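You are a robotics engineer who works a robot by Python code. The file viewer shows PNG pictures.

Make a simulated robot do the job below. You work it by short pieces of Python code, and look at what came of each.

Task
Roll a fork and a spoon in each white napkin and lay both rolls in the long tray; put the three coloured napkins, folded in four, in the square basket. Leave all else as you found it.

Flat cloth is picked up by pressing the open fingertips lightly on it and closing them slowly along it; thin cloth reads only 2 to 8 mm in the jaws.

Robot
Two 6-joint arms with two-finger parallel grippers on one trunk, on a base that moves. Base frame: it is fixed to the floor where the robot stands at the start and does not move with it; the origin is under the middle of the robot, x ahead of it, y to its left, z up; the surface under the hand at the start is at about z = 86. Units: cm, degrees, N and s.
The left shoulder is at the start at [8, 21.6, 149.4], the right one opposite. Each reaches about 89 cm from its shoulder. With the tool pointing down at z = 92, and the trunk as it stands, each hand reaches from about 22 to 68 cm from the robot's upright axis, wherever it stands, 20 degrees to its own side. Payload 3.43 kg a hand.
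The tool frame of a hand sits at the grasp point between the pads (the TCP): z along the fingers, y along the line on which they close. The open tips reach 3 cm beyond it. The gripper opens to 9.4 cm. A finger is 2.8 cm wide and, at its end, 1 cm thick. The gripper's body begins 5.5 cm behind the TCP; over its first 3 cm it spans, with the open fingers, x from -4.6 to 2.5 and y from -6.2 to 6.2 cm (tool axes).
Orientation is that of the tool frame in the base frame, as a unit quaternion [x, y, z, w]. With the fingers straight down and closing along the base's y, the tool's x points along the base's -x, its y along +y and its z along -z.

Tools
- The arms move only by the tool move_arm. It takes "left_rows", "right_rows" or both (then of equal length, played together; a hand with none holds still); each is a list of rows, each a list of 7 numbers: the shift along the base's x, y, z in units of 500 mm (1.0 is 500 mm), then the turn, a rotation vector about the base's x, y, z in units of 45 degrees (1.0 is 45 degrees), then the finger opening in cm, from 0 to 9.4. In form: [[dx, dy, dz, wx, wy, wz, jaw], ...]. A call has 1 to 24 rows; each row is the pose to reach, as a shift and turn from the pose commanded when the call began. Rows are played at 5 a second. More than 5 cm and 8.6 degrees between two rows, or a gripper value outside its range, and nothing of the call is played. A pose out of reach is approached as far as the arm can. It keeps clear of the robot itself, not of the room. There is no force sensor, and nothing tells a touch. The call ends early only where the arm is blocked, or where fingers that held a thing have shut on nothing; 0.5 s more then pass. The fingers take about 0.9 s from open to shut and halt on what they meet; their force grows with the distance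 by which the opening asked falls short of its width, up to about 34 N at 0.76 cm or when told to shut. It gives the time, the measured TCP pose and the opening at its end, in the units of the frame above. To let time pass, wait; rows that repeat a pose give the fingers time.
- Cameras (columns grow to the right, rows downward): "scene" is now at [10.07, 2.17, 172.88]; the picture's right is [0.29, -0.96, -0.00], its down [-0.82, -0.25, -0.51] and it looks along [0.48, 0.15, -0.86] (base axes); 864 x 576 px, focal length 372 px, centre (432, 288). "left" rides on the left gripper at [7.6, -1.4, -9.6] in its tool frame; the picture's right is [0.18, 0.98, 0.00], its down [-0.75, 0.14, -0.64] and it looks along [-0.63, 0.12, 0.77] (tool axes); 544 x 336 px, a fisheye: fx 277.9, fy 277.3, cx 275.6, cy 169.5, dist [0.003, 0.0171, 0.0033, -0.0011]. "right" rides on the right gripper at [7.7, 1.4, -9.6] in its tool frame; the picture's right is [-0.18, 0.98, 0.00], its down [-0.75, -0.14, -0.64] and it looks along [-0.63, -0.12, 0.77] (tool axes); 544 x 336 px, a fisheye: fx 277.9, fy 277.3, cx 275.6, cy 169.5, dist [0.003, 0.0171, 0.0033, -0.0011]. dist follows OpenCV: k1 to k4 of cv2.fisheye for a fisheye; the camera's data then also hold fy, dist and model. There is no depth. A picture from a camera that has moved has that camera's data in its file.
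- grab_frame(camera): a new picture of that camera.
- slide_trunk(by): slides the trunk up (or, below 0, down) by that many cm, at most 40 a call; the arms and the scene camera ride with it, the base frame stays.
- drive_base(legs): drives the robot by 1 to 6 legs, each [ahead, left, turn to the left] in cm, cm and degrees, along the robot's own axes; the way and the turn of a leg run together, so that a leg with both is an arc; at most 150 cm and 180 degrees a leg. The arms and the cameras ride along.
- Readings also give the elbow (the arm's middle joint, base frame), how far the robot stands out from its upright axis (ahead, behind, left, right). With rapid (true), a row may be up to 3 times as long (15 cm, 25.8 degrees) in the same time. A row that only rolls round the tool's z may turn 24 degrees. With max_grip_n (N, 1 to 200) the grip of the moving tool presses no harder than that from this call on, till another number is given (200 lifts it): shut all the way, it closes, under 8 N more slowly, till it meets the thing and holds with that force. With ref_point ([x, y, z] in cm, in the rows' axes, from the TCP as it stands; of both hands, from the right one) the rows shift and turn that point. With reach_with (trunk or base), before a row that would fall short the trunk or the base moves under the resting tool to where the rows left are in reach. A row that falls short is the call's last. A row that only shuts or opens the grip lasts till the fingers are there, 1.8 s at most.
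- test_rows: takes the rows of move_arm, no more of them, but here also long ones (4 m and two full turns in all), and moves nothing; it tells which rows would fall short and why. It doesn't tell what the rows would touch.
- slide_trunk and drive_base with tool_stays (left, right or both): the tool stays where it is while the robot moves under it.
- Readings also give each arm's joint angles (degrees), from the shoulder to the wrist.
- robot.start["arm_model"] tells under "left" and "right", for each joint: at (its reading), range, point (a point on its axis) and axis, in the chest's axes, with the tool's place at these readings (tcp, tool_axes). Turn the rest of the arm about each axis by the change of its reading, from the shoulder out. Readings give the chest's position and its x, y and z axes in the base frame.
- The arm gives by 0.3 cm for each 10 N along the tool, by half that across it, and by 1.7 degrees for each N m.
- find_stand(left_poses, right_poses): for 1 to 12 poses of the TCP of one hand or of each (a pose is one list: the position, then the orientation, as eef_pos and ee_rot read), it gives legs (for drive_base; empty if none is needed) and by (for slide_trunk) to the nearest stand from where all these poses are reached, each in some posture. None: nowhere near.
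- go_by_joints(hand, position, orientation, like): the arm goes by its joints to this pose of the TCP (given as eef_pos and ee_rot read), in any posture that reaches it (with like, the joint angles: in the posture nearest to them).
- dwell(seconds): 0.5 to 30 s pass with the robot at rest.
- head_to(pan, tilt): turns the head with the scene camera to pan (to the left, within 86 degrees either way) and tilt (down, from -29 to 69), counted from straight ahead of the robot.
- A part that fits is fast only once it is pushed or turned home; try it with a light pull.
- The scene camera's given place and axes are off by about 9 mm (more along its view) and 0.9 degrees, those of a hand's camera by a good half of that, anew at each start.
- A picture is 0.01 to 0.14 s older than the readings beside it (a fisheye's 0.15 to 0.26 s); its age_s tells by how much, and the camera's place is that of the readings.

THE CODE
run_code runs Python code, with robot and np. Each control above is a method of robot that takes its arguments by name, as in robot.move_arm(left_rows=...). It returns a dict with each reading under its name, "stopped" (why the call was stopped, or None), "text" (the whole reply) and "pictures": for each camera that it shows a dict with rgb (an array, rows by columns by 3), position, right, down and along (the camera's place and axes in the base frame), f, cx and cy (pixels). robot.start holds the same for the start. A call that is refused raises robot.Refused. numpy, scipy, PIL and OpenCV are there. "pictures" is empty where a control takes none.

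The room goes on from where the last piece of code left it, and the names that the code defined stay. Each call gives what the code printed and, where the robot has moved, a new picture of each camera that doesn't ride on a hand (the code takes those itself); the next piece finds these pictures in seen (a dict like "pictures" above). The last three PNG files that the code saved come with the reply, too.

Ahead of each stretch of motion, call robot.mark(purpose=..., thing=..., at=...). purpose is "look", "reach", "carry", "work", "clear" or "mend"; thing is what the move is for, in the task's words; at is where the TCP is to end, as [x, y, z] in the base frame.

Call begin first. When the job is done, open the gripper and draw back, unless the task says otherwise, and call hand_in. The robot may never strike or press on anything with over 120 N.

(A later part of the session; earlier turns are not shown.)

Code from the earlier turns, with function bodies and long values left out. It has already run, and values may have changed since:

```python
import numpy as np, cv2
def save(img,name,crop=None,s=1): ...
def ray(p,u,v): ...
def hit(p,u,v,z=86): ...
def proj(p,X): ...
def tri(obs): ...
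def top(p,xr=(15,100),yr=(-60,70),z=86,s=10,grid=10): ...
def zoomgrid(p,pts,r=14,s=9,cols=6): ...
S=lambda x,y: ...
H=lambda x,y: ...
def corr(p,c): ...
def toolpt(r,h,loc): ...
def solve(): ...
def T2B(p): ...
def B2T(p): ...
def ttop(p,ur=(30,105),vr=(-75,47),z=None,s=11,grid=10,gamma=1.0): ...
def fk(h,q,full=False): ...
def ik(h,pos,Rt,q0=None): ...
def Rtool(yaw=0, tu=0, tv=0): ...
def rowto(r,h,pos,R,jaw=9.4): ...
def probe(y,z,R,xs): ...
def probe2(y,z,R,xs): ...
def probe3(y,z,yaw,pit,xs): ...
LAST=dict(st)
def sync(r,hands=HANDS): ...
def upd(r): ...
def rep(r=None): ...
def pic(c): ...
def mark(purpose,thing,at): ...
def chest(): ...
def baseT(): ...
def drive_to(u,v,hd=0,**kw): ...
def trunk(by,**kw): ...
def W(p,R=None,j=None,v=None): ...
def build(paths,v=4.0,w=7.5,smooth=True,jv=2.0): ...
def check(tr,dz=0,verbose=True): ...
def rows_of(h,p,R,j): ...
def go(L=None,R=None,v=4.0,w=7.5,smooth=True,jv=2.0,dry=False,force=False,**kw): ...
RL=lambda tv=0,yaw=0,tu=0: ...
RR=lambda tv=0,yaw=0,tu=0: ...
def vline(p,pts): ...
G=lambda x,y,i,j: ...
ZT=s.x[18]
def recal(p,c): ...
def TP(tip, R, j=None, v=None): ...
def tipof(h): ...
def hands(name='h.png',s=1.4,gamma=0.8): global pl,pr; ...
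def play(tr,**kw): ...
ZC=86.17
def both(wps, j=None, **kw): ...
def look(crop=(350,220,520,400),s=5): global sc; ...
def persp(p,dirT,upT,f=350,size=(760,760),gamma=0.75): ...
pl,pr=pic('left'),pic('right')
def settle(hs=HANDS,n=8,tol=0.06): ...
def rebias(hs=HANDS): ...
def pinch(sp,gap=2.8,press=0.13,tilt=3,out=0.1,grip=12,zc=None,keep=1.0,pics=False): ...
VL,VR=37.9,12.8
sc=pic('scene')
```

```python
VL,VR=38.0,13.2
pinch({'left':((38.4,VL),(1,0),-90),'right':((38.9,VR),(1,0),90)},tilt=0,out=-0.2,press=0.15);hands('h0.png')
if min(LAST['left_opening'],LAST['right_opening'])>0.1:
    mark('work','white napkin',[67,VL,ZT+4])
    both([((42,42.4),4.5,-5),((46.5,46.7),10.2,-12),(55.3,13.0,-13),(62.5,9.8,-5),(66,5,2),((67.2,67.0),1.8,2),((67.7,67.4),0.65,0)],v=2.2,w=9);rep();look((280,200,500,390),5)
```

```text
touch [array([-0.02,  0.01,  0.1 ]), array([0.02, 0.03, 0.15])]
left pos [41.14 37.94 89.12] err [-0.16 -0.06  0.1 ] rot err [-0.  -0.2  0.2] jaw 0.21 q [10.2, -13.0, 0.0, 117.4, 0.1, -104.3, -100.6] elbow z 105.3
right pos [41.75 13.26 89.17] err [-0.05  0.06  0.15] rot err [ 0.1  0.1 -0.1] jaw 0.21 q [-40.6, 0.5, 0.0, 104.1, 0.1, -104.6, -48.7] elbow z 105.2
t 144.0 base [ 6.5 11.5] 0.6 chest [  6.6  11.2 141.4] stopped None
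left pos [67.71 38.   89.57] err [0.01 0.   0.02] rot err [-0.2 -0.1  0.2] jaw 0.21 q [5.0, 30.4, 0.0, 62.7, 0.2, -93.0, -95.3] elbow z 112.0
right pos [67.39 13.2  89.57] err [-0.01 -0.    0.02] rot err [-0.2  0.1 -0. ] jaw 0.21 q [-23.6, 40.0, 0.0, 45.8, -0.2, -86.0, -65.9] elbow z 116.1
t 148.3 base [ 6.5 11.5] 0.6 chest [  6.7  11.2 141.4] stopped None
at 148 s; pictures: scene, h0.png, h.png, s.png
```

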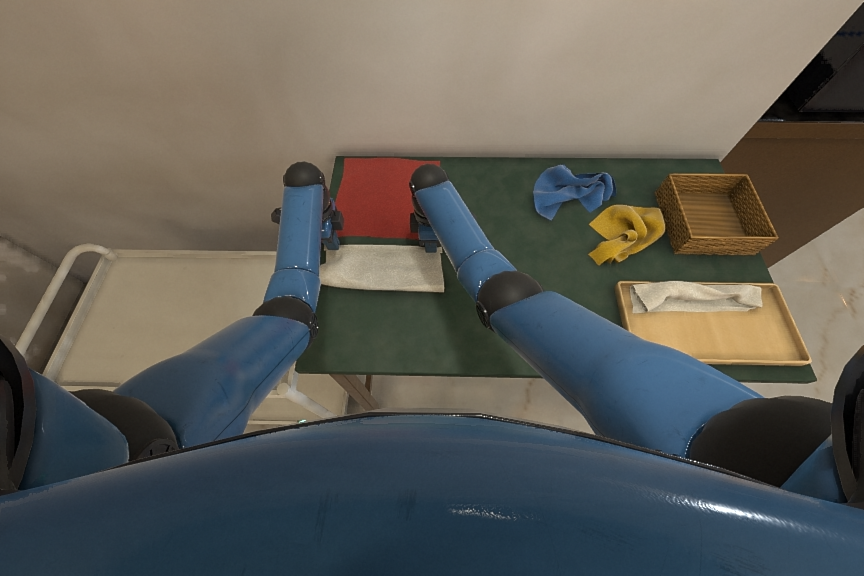

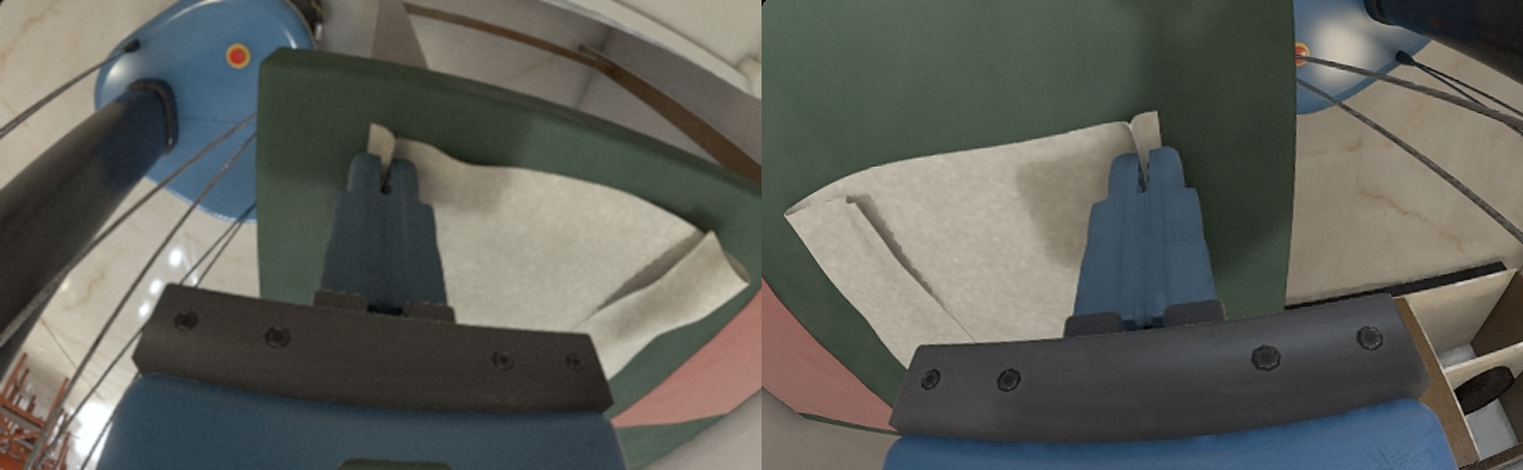

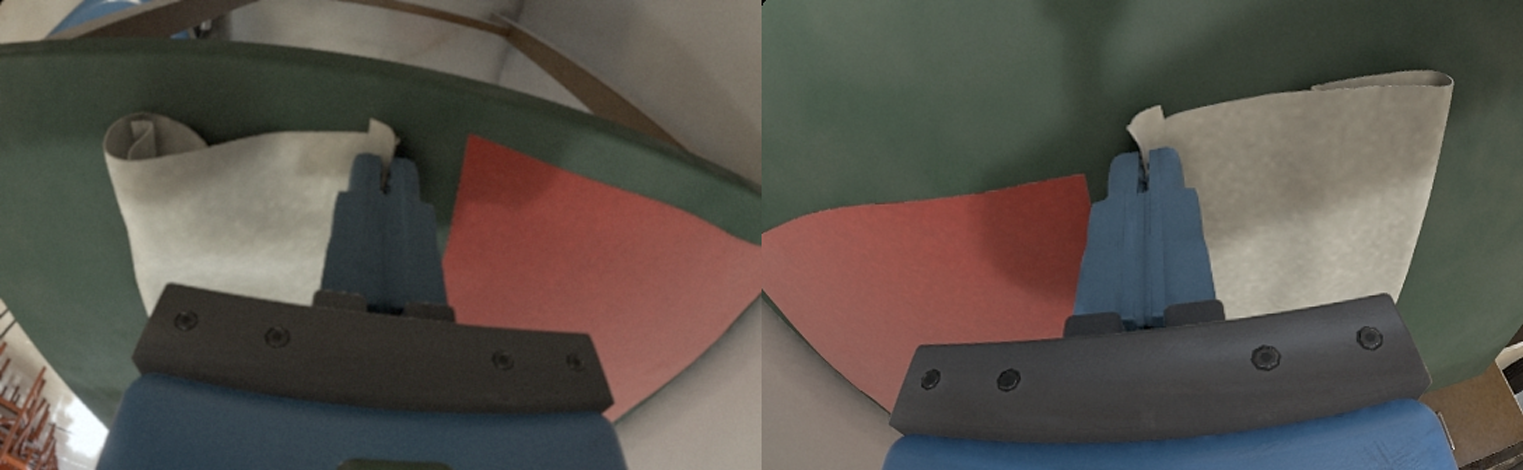

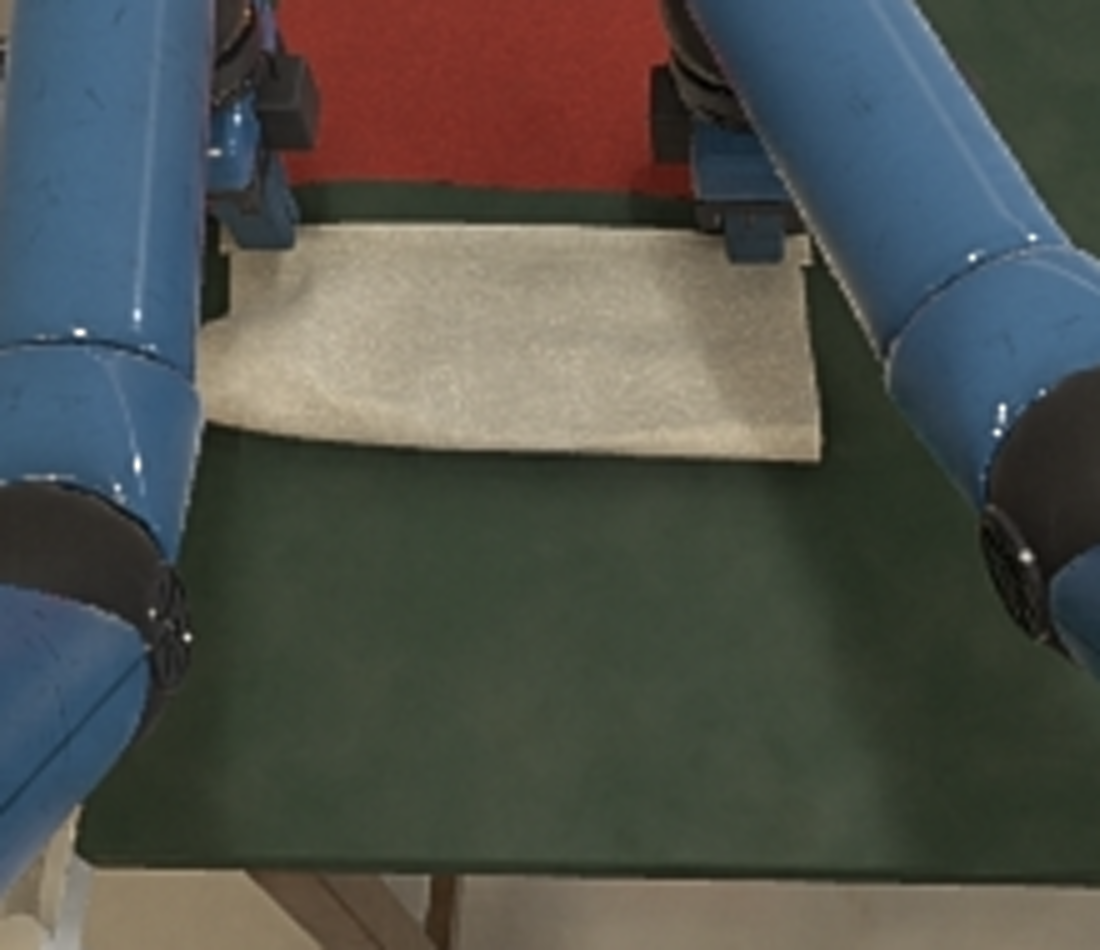

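```python
both([((67.8,68.7),0.65,0)],v=1.0)
both([((67.8,68.7),0.65,0,1.8)],jv=10)
mark('reach','roll',[59,31.7,ZT+7])
L=[TP([69.2,38,ZT+0.52],RL(0),1.8,0.8),TP([69.4,37.8,ZT+2.5],RL(0),2.2,1.5),TP([65,35,ZT+6],RL(0),6,3),TP([59.6,31.7,ZT+5],RL(0),8.2,3)]
R=[TP([70.0,13.2,ZT+0.52],RR(0),1.8,0.8),TP([70.1,13.4,ZT+2.5],RR(-1),2.2,1.5),TP([65,16,ZT+6],RR(0),6,3),TP([59.3,18.7,ZT+5],RR(0),8.2,3)]
go(L,R);rep();look((280,200,500,390),5)
save(np.hstack([ttop(pl,(50,74),(22,44),s=30,grid=2,z=ZT+0.8),ttop(pr,(50,74),(7,29),s=30,grid=2,z=ZT+0.8)]),'t.png')
```

```text
left pos [59.64 31.67 93.86] err [ 0.04 -0.03 -0.04] rot err [0.  0.2 0.2] jaw 8.16 q [-2.1, 16.6, 0.0, 92.1, 0.0, -108.8, -88.2] elbow z 107.7
right pos [59.35 18.68 93.9 ] err [ 0.05 -0.02 -0.  ] rot err [-0.2 -0.3 -0. ] jaw 8.25 q [-32.6, 29.5, 0.0, 72.1, -0.3, -101.4, -56.8] elbow z 111.7
t 156.5 base [ 6.5 11.5] 0.6 chest [  6.8  11.2 141.4] stopped None
at 157 s; pictures: scene, h.png, s.png, t.png
```

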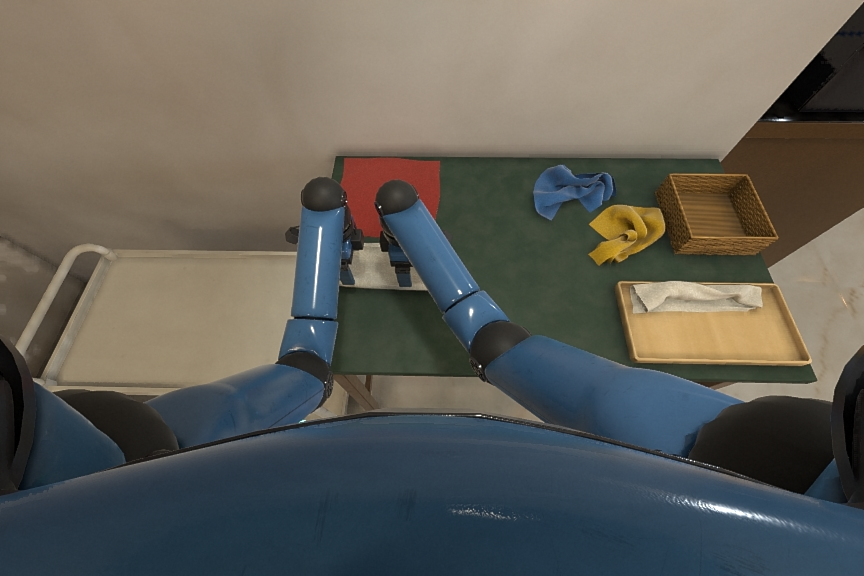

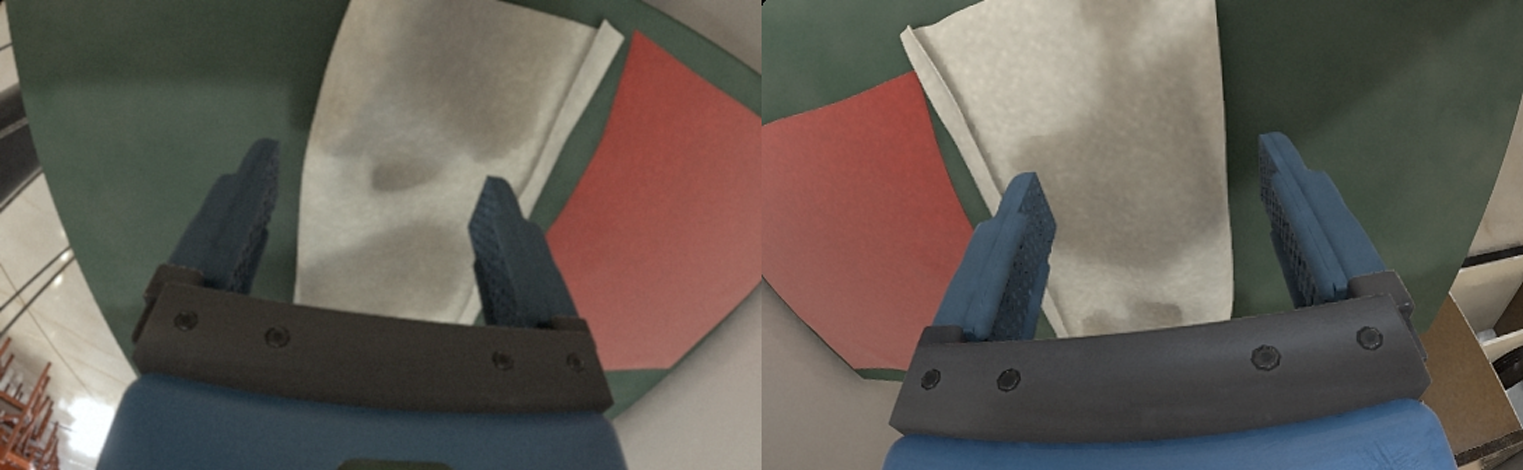

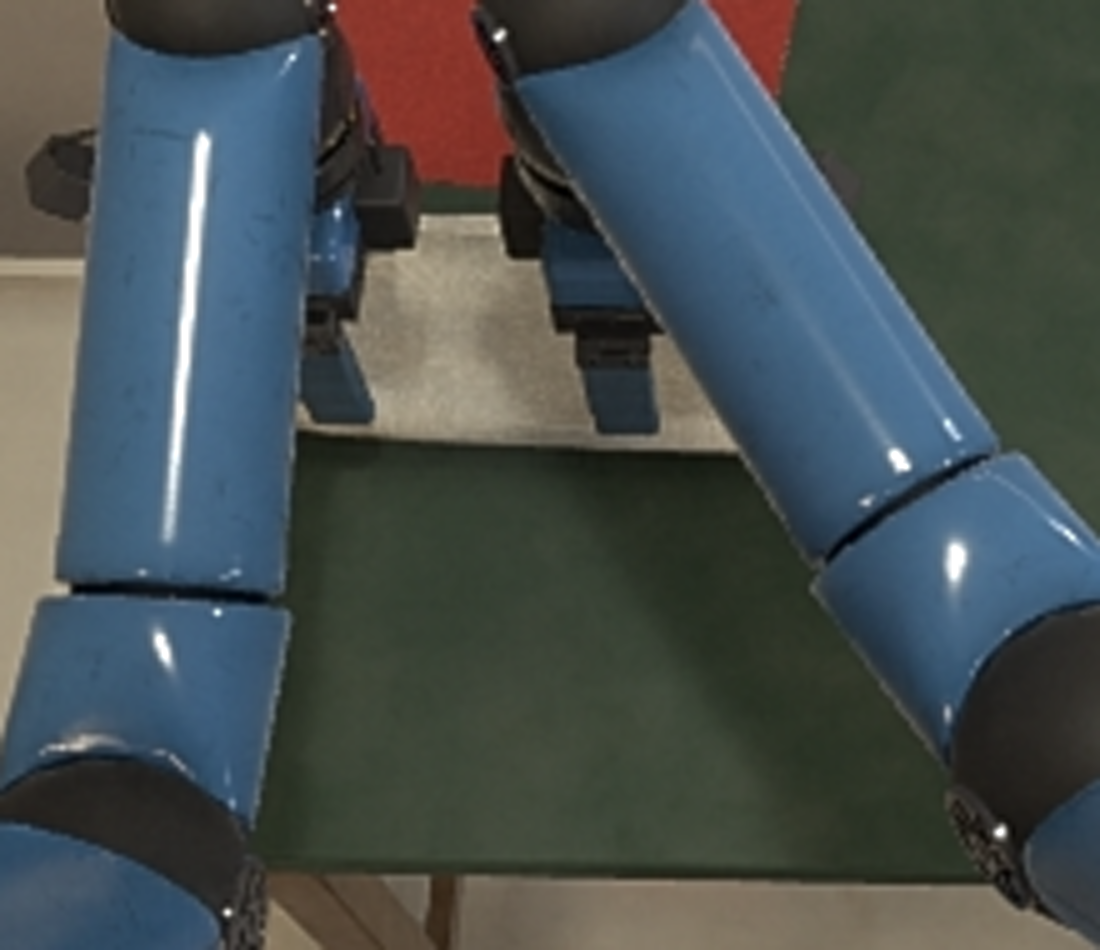

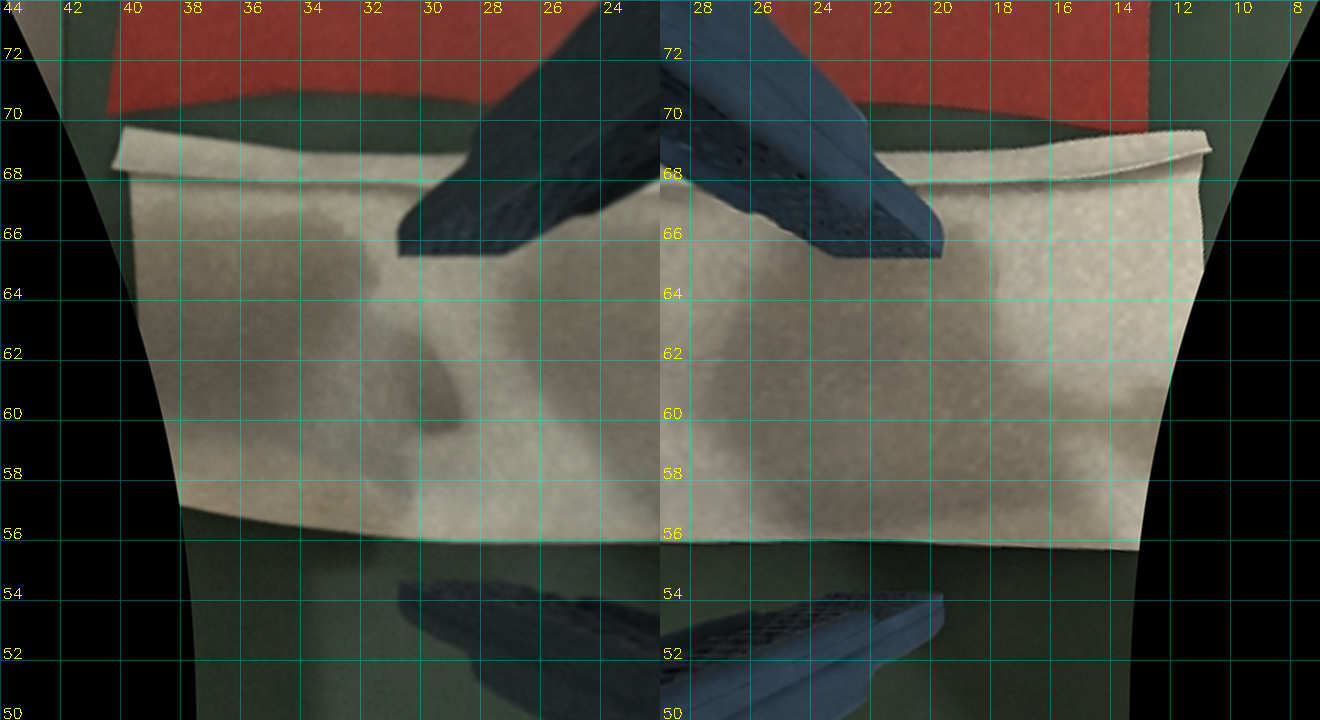

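```python
VL,VR=31.7,18.7
both([(59.0,2.0,0,8.2,1.8),(58.9,0.33,0,8.2,0.8)])
mark('work','roll',[59,VL,ZT+3.3])
go([W(None,None,0)],[W(None,None,0)],jv=10,max_grip_n=8);print(LAST['left_opening'],LAST['right_opening'],LAST['time'])
settle();rep();look((280,200,500,390),5)
```

```text
2.34 1.05 163.5
[2.13, 1.05] [2.16, 1.05] 
left pos [58.84 31.64 89.22] err [-0.06 -0.06 -0.01] rot err [-0.3  0.  -0.1] jaw 2.16 q [-2.0, 14.4, 0.0, 86.8, 0.3, -101.3, -88.6] elbow z 107.2
right pos [58.96 18.69 89.29] err [ 0.06 -0.01  0.06] rot err [-0.  -0.3 -0.4] jaw 1.05 q [-32.8, 28.8, 0.0, 64.9, -0.3, -93.5, -56.1] elbow z 111.5
t 164.5 base [ 6.5 11.5] 0.6 chest [  6.7  11.2 141.4] stopped None
at 165 s; pictures: scene, h.png, s.png
```

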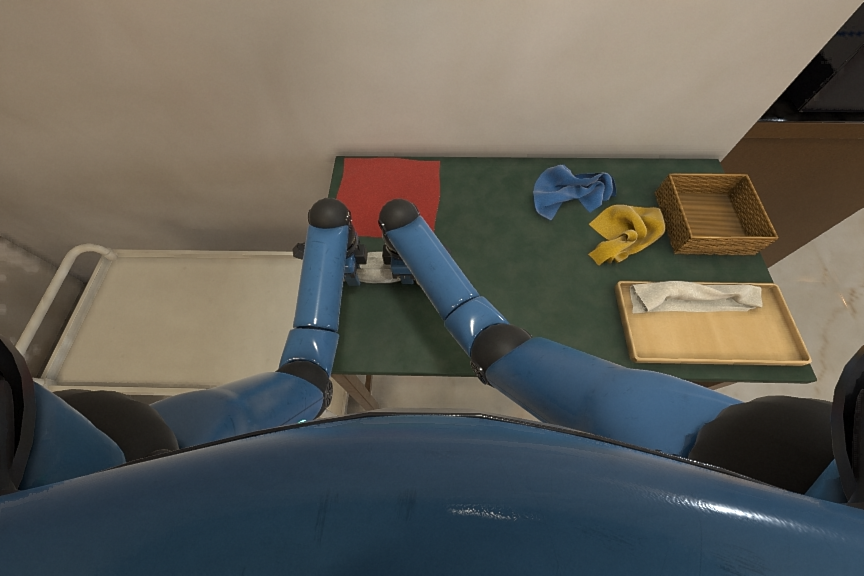

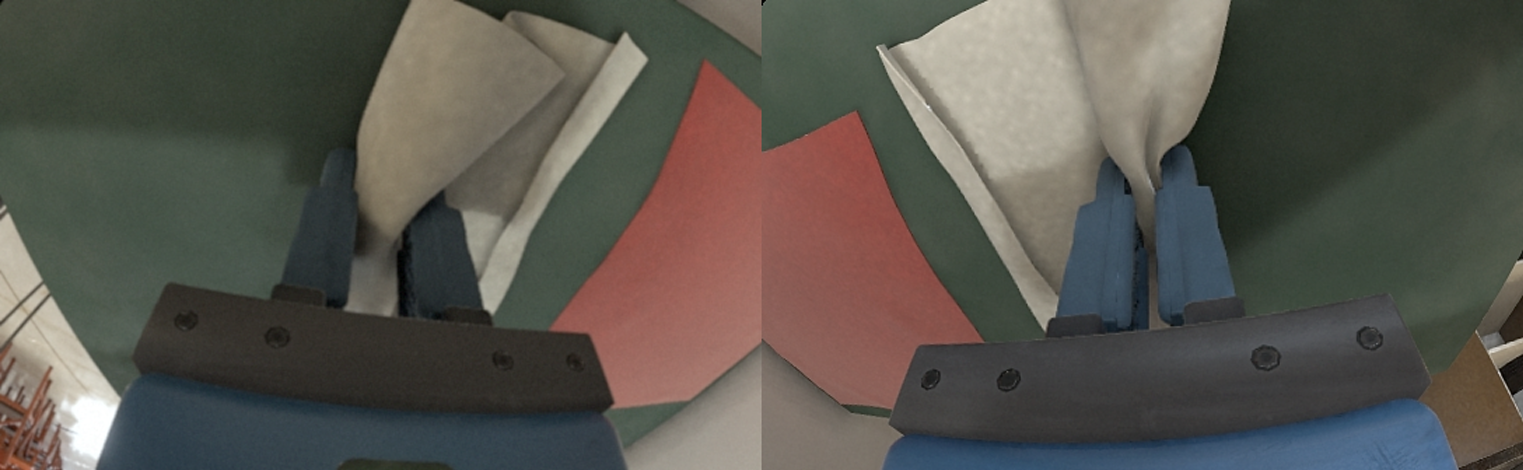

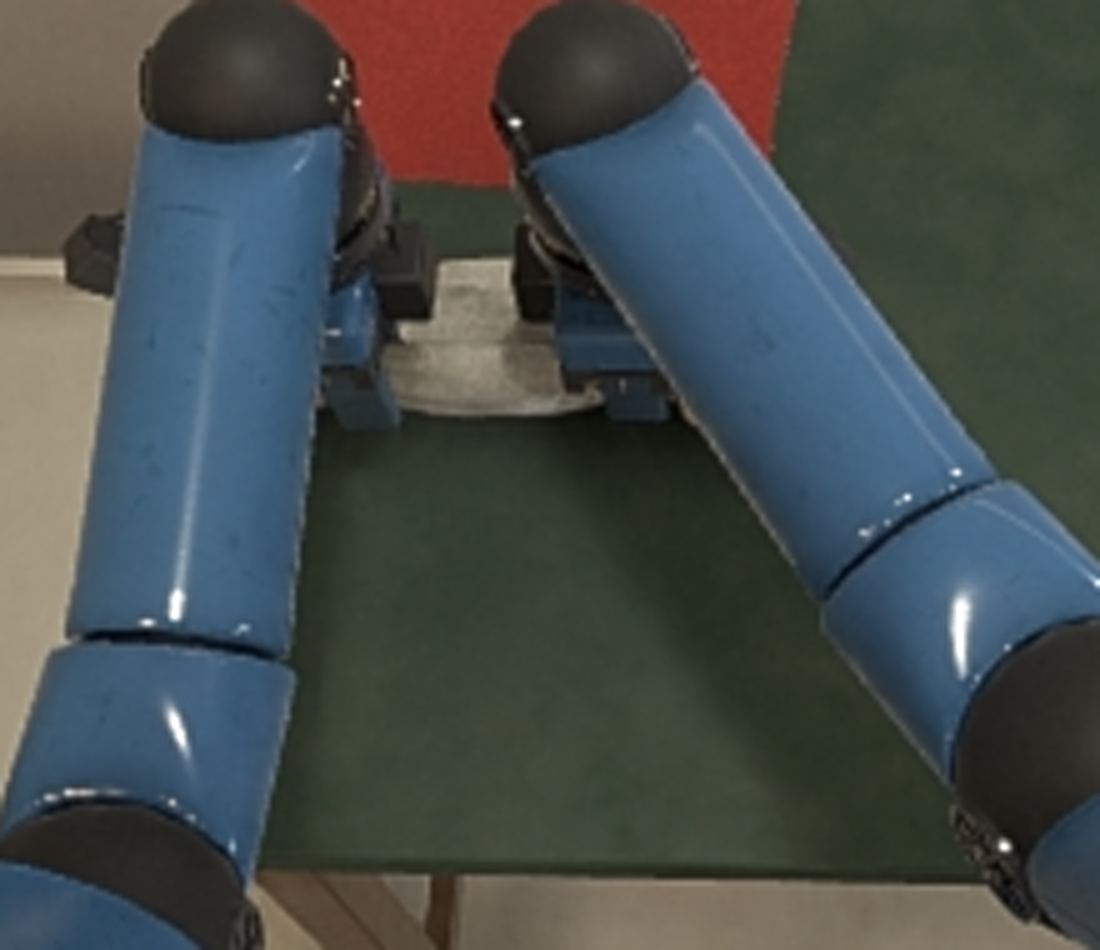

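```python
du,dv=6.7-0,11.2+43
VL,VR=-42.4+dv,-55.4+dv
mark('carry','roll',[42,-42.4,ZT+14])
go([TP([58.8,31.7,ZT+4],RL(-2),None,2.2),TP([56,27,ZT+9.5],RL(-11),None,3),TP([42+du,VL,ZT+11],RL(-15),None,3.5)],[TP([58.8,18.7,ZT+4],RR(-2),None,2.2),TP([56,14,ZT+9.5],RR(-11),None,3),TP([42+du,VR,ZT+11],RR(-15),None,3.5)]);rep()
tr=both([(40.7+du,7.8,-19),(44+du,5.4,-30),(46.4+du,3.6,-41),(47.6+du,2.75,-47),(44.6+du,4.4,-47),(42+du,6.5,-42),(41+du,9,-30)],v=3,w=8,dry=True)
hands()
```

```text
left pos [47.83 11.71 99.75] err [-0.1  -0.09 -0.05] rot err [-0.   0.2  0. ] jaw 2.13 q [-37.4, 4.4, 0.0, 118.3, -9.4, -110.5, -57.4] elbow z 105.6
right pos [47.89 -1.28 99.87] err [-0.03 -0.08  0.07] rot err [ 0.4 -0.2 -0.3] jaw 1.02 q [-17.5, -4.8, 0.0, 128.7, -4.8, -109.4, -73.9] elbow z 105.0
t 167.0 base [ 6.5 11.5] 0.6 chest [  6.6  11.1 141.4] stopped None
left rows 9 ik err 0.0 at 7 qmin [ -49.  -12.    0.  104.  -35. -104.  -55.] qmax [-40.  -0.   0. 122. -11. -63. -39.] elbow z 105.0
right rows 9 ik err 0.0 at 7 qmin [ -26.  -24.    0.  113.  -22. -101.  -72.] qmax [-19. -10.   0. 132.  -6. -52. -59.] elbow z 105.1
every row is in reach
at 167 s; pictures: scene, h.png
```

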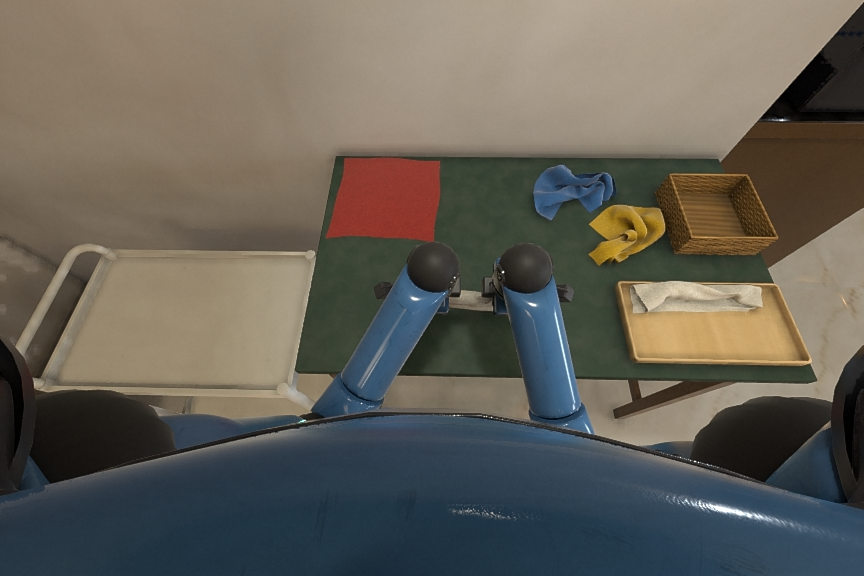

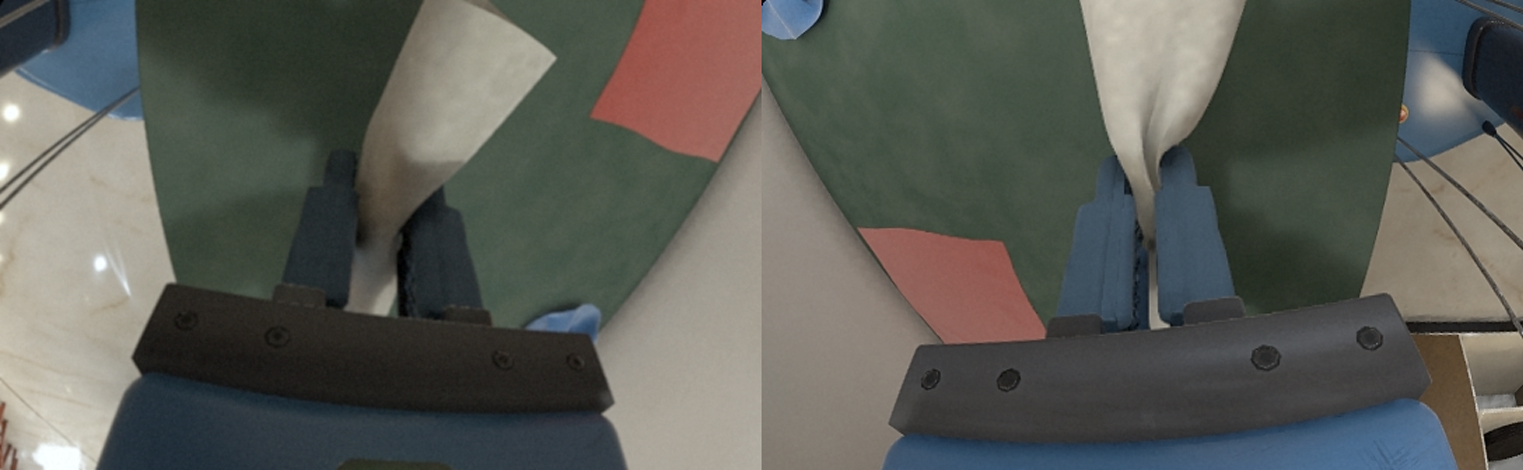

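```python
drive_to(0,-43,0);rep();look((360,200,620,400),4)
save(np.hstack([ttop(pl,(34,62),(-48,-27),s=22,grid=2,z=ZT+2),ttop(sc,(34,62),(-70,-27),s=22,grid=2,z=ZT+2)]),'t.png')
```

```text
left pos [ 41.06 -43.51  99.74] err [0. 0. 0.] rot err [0. 0. 0.] jaw 2.13 q [-37.4, 4.1, 0.0, 118.6, -9.4, -110.2, -57.6] elbow z 105.5
right pos [ 40.97 -56.5   99.84] err [0. 0. 0.] rot err [0. 0. 0.] jaw 1.02 q [-17.5, -4.7, 0.0, 128.7, -4.9, -109.5, -73.9] elbow z 105.0
t 187.2 base [ -0.1 -43.7] 0.0 chest [-1.000e-01 -4.350e+01  1.414e+02] stopped None
at 188 s; pictures: scene, h.png, s.png, t.png
```

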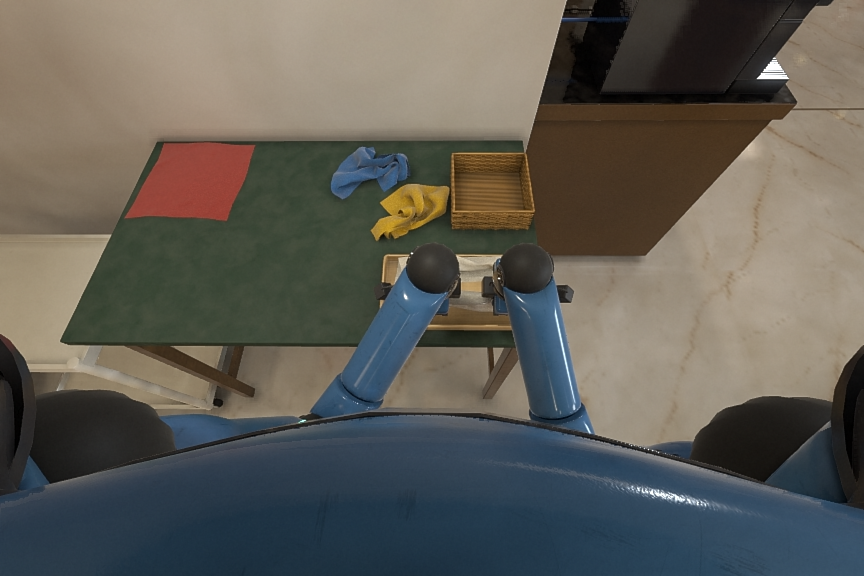

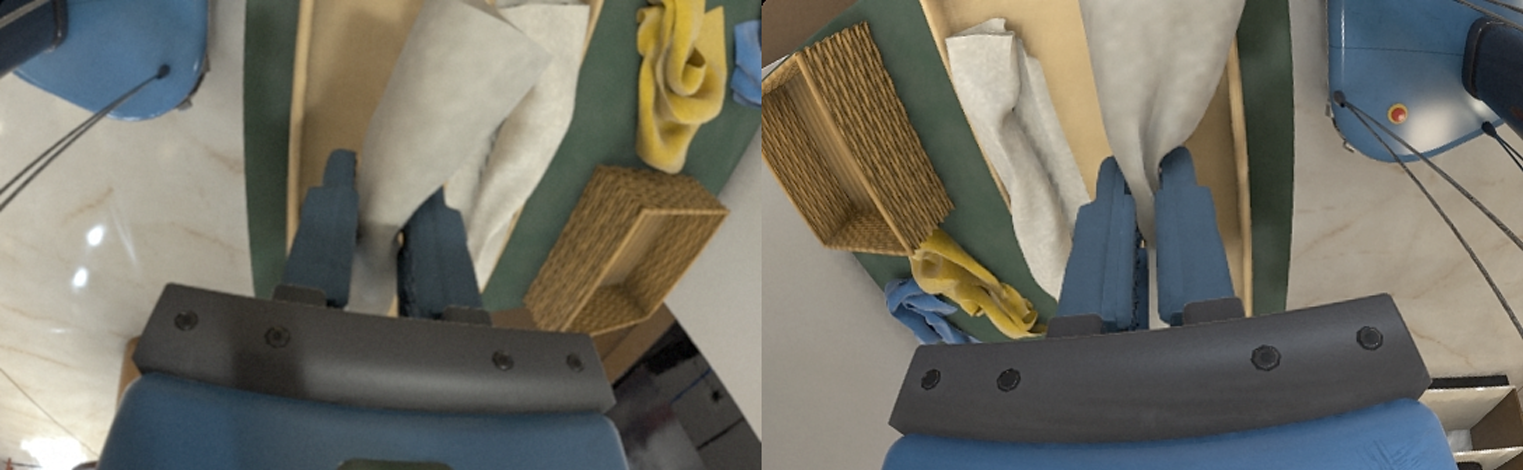

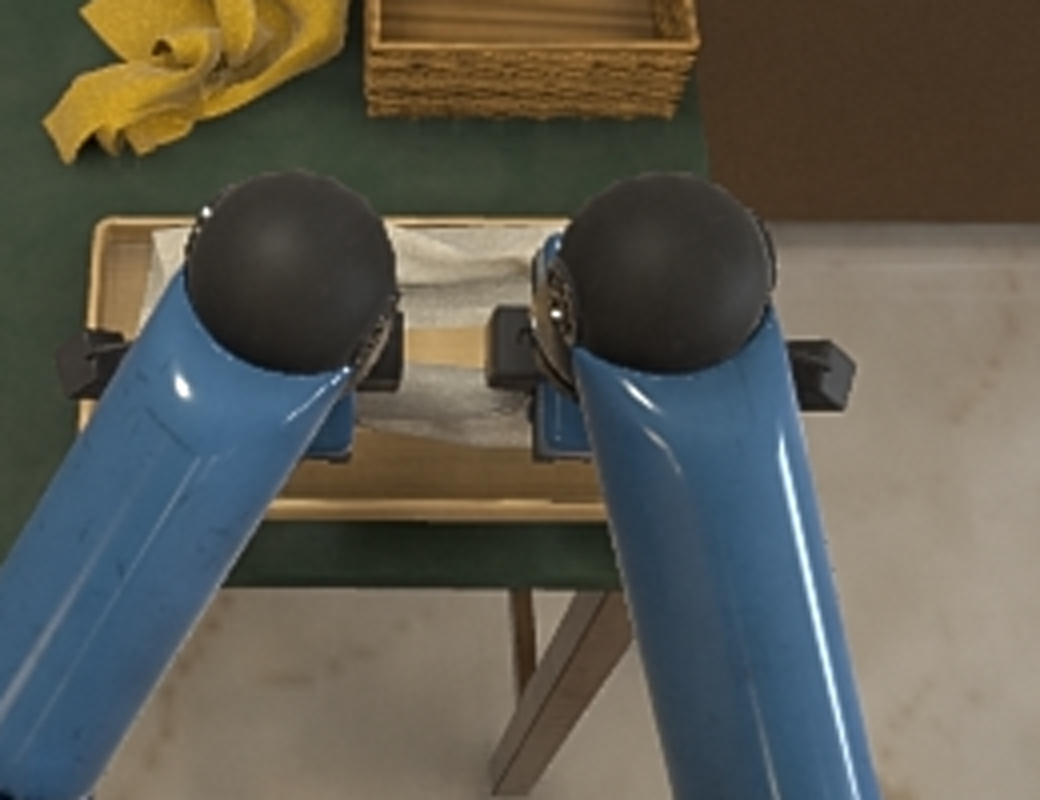

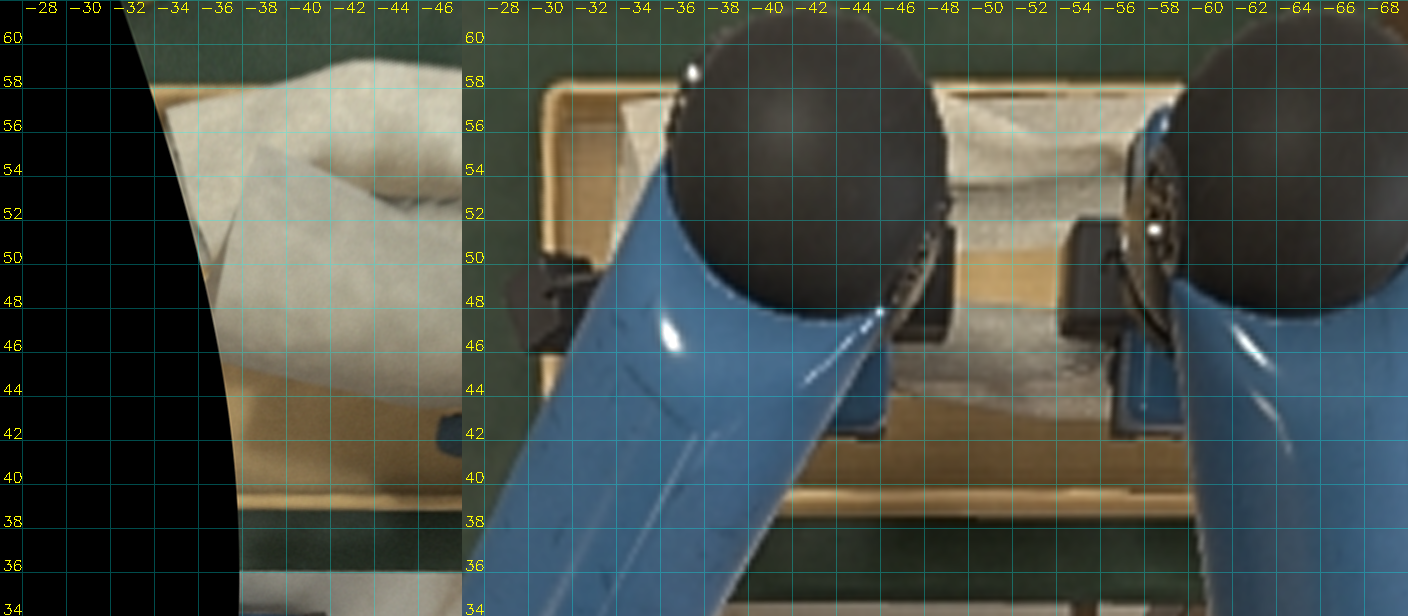

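```python
VL,VR=-42.4,-55.4
mark('carry','roll',[45,VL,ZT+4.8])
both([(41.0,7.6,-19),(44.0,5.2,-30),(46.1,(3.7,3.4),-41),(47.2,(2.85,2.55),-47)],v=1.5,w=10);rep();look((360,200,620,400),4)
```

```text
left pos [ 44.99 -42.28  90.77] err [-0.02  0.12 -0.03] rot err [ 0.  -0.1 -0.4] jaw 2.1 q [-42.5, -9.0, 0.0, 105.2, -33.9, -62.3, -40.9] elbow z 105.0
right pos [ 45.06 -55.31  90.63] err [0.05 0.09 0.13] rot err [ 0.4 -0.2 -0.2] jaw 1.02 q [-23.7, -18.2, 0.0, 112.6, -21.8, -51.7, -59.2] elbow z 105.8
t 190.0 base [ -0.1 -43.7] 0.0 chest [-1.000e-01 -4.340e+01  1.414e+02] stopped None
at 190 s; pictures: scene, h.png, s.png
```

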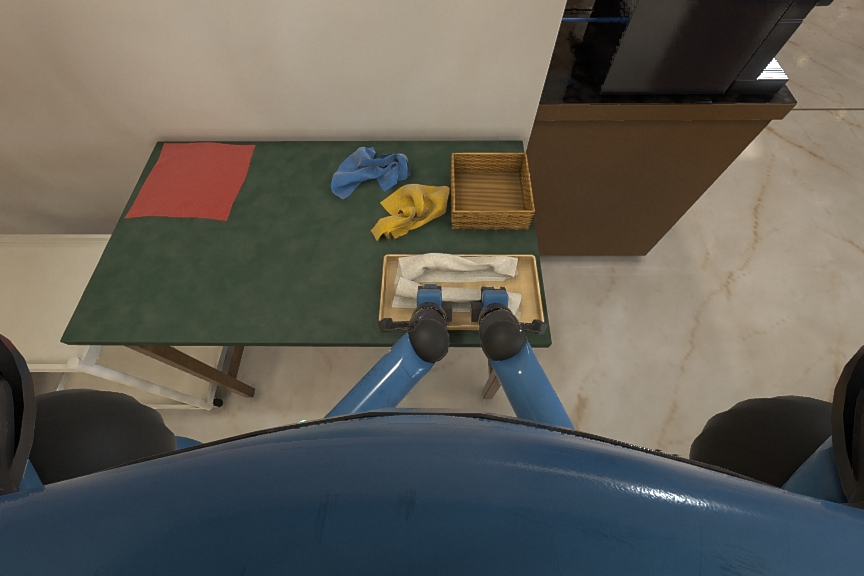

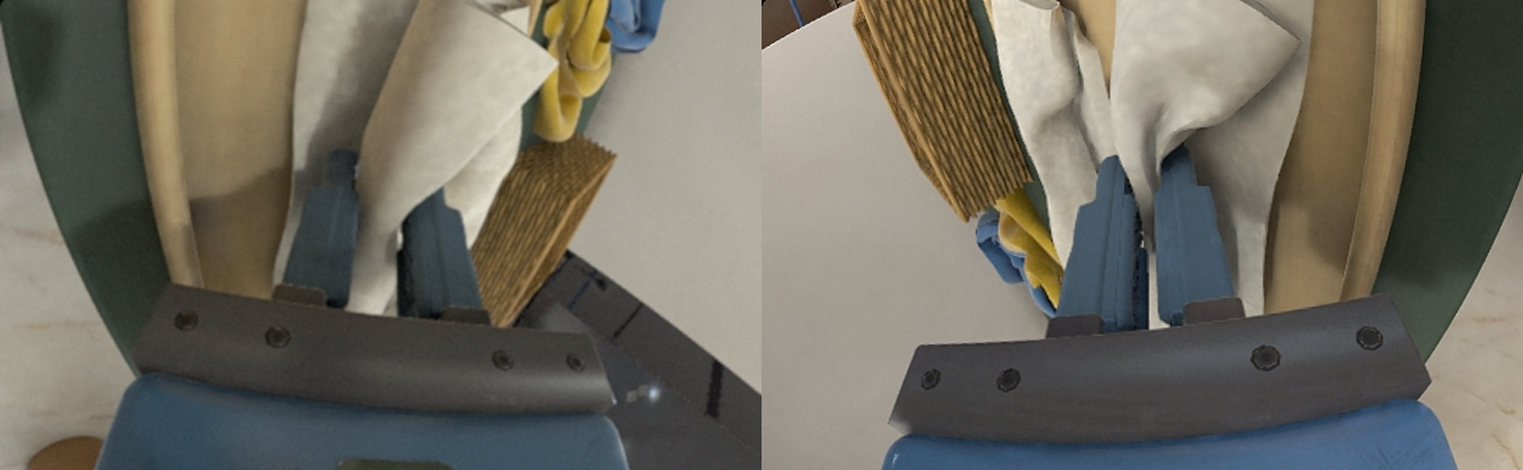

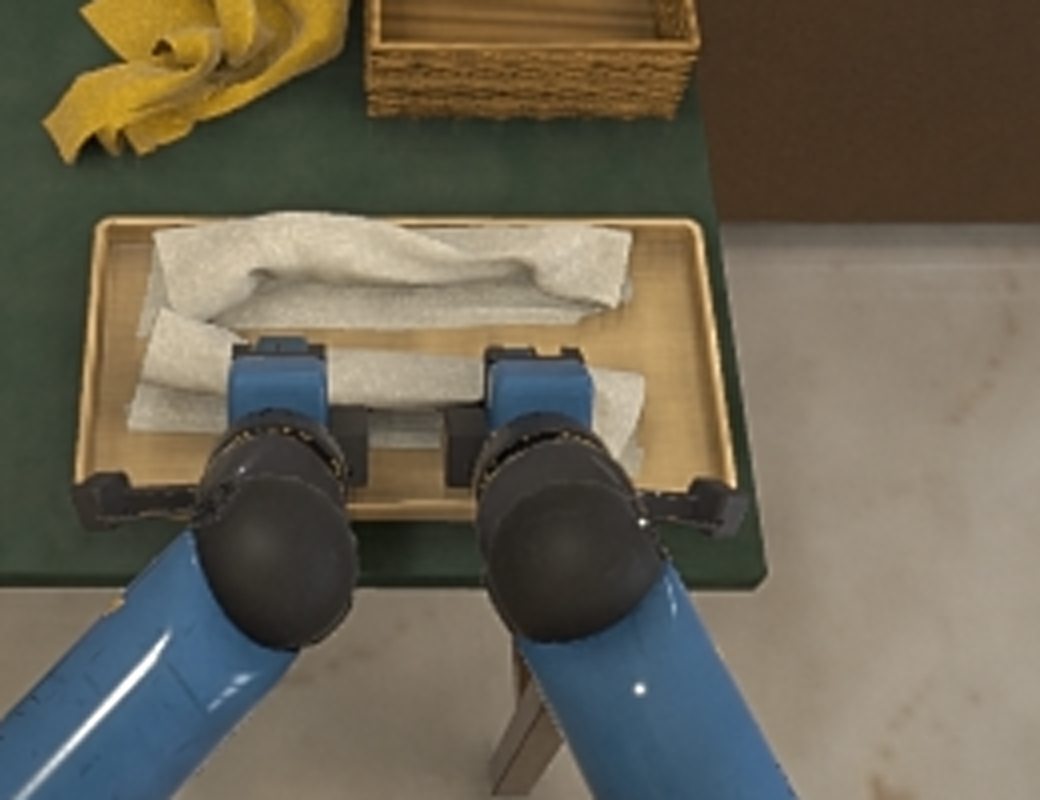

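```python
mark('clear','roll',[40,VL,ZT+12])
both([((46.4,46.0),(2.95,2.65),-49)],v=1.2)
both([((46.4,46.0),(2.95,2.65),-49,(3.8,2.9))],jv=10)
both([((43.6,43.3),(4.5,4.3),-49,None,1.0),(41.5,6.5,-42,None,1.6),(41,9.5,-28,None,2.5)]);rep();look((360,200,620,400),4)
```

```text
left pos [ 39.53 -42.29  98.07] err [-0.06  0.11  0.02] rot err [-0.1 -0.1 -0.2] jaw 3.84 q [-42.7, -5.9, 0.0, 123.1, -18.7, -95.3, -52.6] elbow z 105.0
right pos [ 39.57 -55.32  98.11] err [-0.02  0.08  0.06] rot err [ 0.  -0.2  0.1] jaw 2.91 q [-23.8, -15.4, 0.0, 131.6, -10.8, -90.0, -68.9] elbow z 105.5
t 194.5 base [ -0.1 -43.7] 0.0 chest [-1.000e-01 -4.340e+01  1.414e+02] stopped None
at 194 s; pictures: scene, h.png, s.png
```

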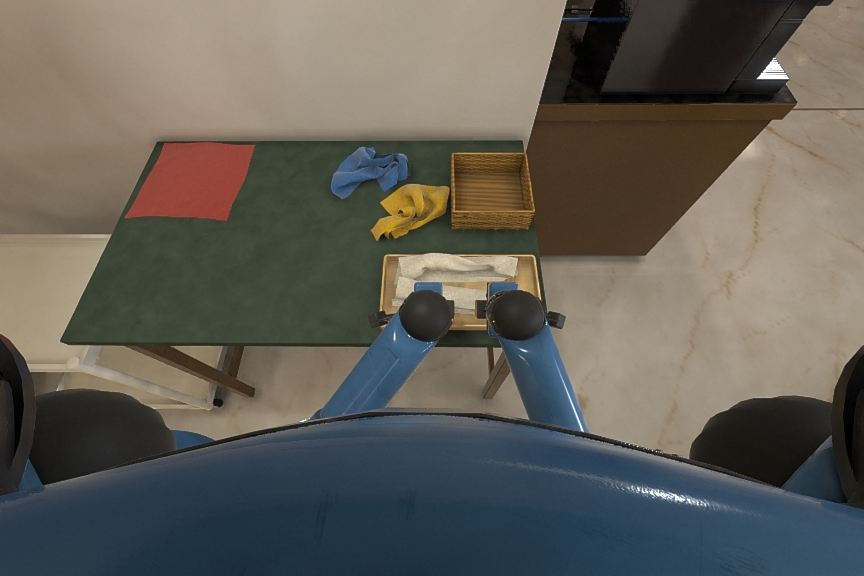

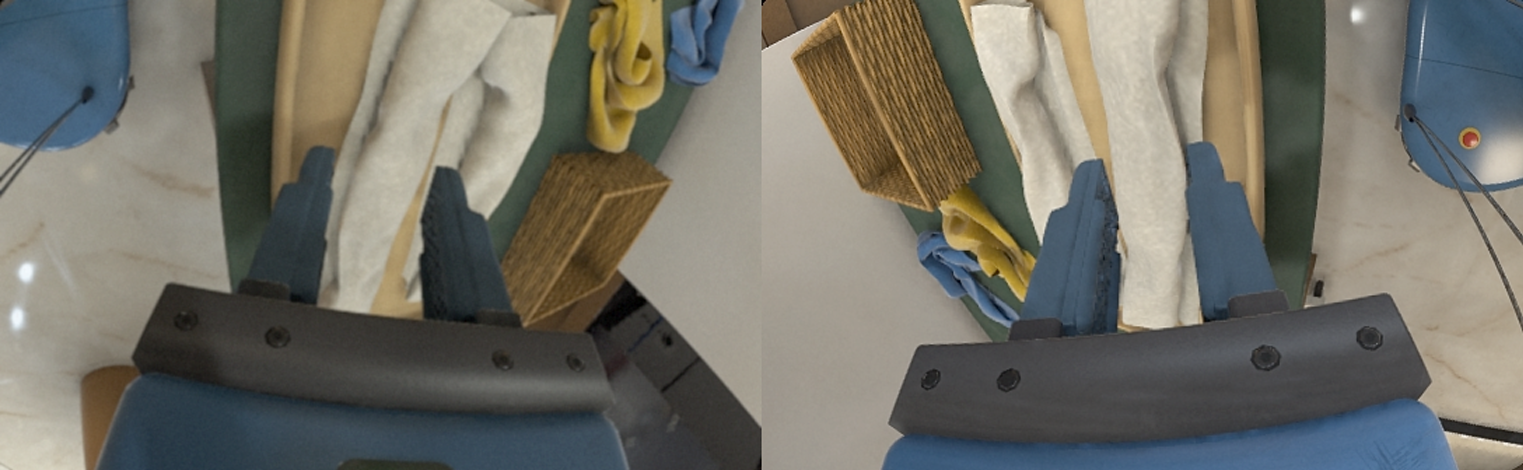

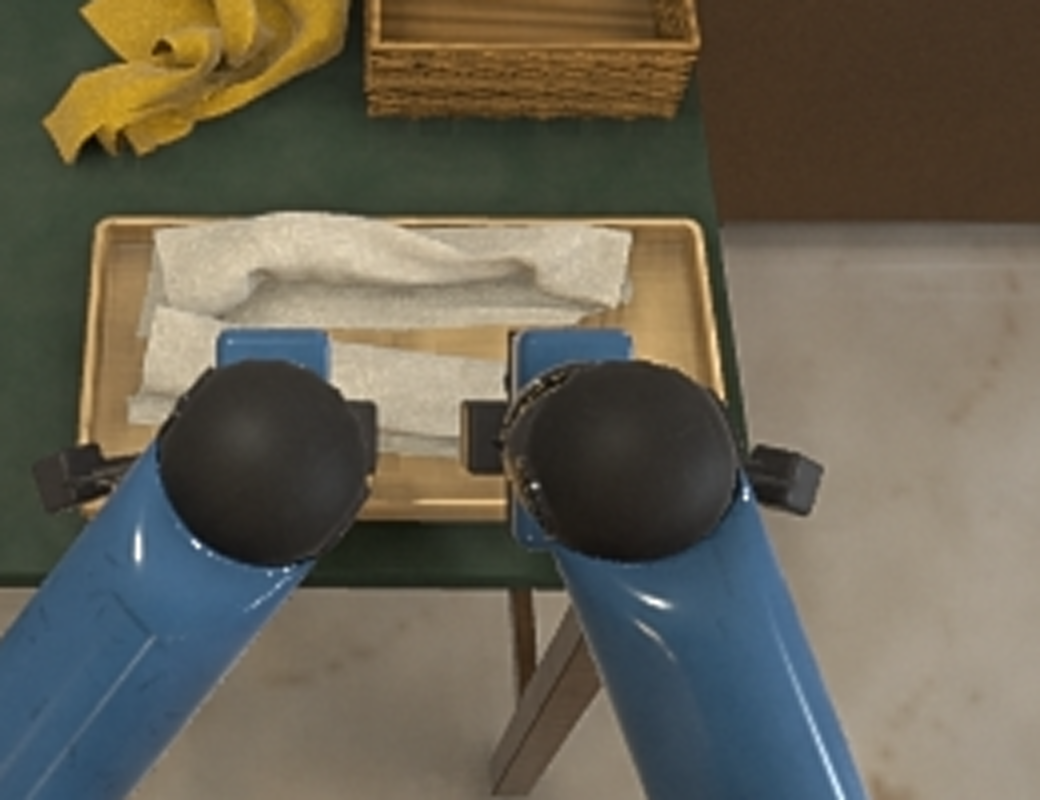

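```python
for z in (10,20,30):
    print(z,[B2T(hit(pr,*px,z))[:2].round(0) for px in ((460,20),(457,75),(470,118),(505,135))],[B2T(hit(pl,*px,z))[:2].round(0) for px in ((90,20),(93,65),(75,98),(30,107))])
print('legs',B2T(hit(sc,487,399,0)).round(1),B2T(hit(sc,254,397,0)).round(1))
save(np.hstack([ttop(sc,(62,94),(-72,-43),s=24,grid=2,z=ZT+8),ttop(sc,(62,94),(-72,-43),s=24,grid=2,z=ZT+0.5)]),'t.png')
save(sc,'s.png',(320,135,470,250),9)
for z in (7,8,9): print(z,[B2T(hit(sc,*px,ZT+z))[:2].round(1) for px in ((451.3,153),(526.5,153),(534.5,211),(451.5,210.5))])
```

```text
10 [array([ 23., -46.]), array([ 22., -27.]), array([ 14., -11.]), array([-1., -7.])] [array([ 22., -51.]), array([ 22., -67.]), array([ 13., -78.]), array([ -4., -78.])]
20 [array([ 24., -48.]), array([ 23., -31.]), array([ 16., -17.]), array([  3., -13.])] [array([ 23., -50.]), array([ 23., -63.]), array([ 15., -73.]), array([ -0., -73.])]
30 [array([ 25., -49.]), array([ 24., -34.]), array([ 18., -22.]), array([  6., -19.])] [array([ 24., -48.]), array([ 24., -60.]), array([ 18., -69.]), array([  4., -69.])]
legs [ 40.  -65.7   0. ] [40.3 35.8 -0. ]
7 [array([ 87.1, -47.6]), array([ 87.1, -67.8]), array([ 67.5, -67.6]), array([ 67.7, -47.4])]
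8 [array([ 86.1, -47.6]), array([ 86. , -67.5]), array([ 66.7, -67.3]), array([ 66.9, -47.3])]
9 [array([ 85. , -47.5]), array([ 84.9, -67.1]), array([ 65.9, -67. ]), array([ 66.1, -47.3])]
at 194 s; pictures: t.png, s.png
```

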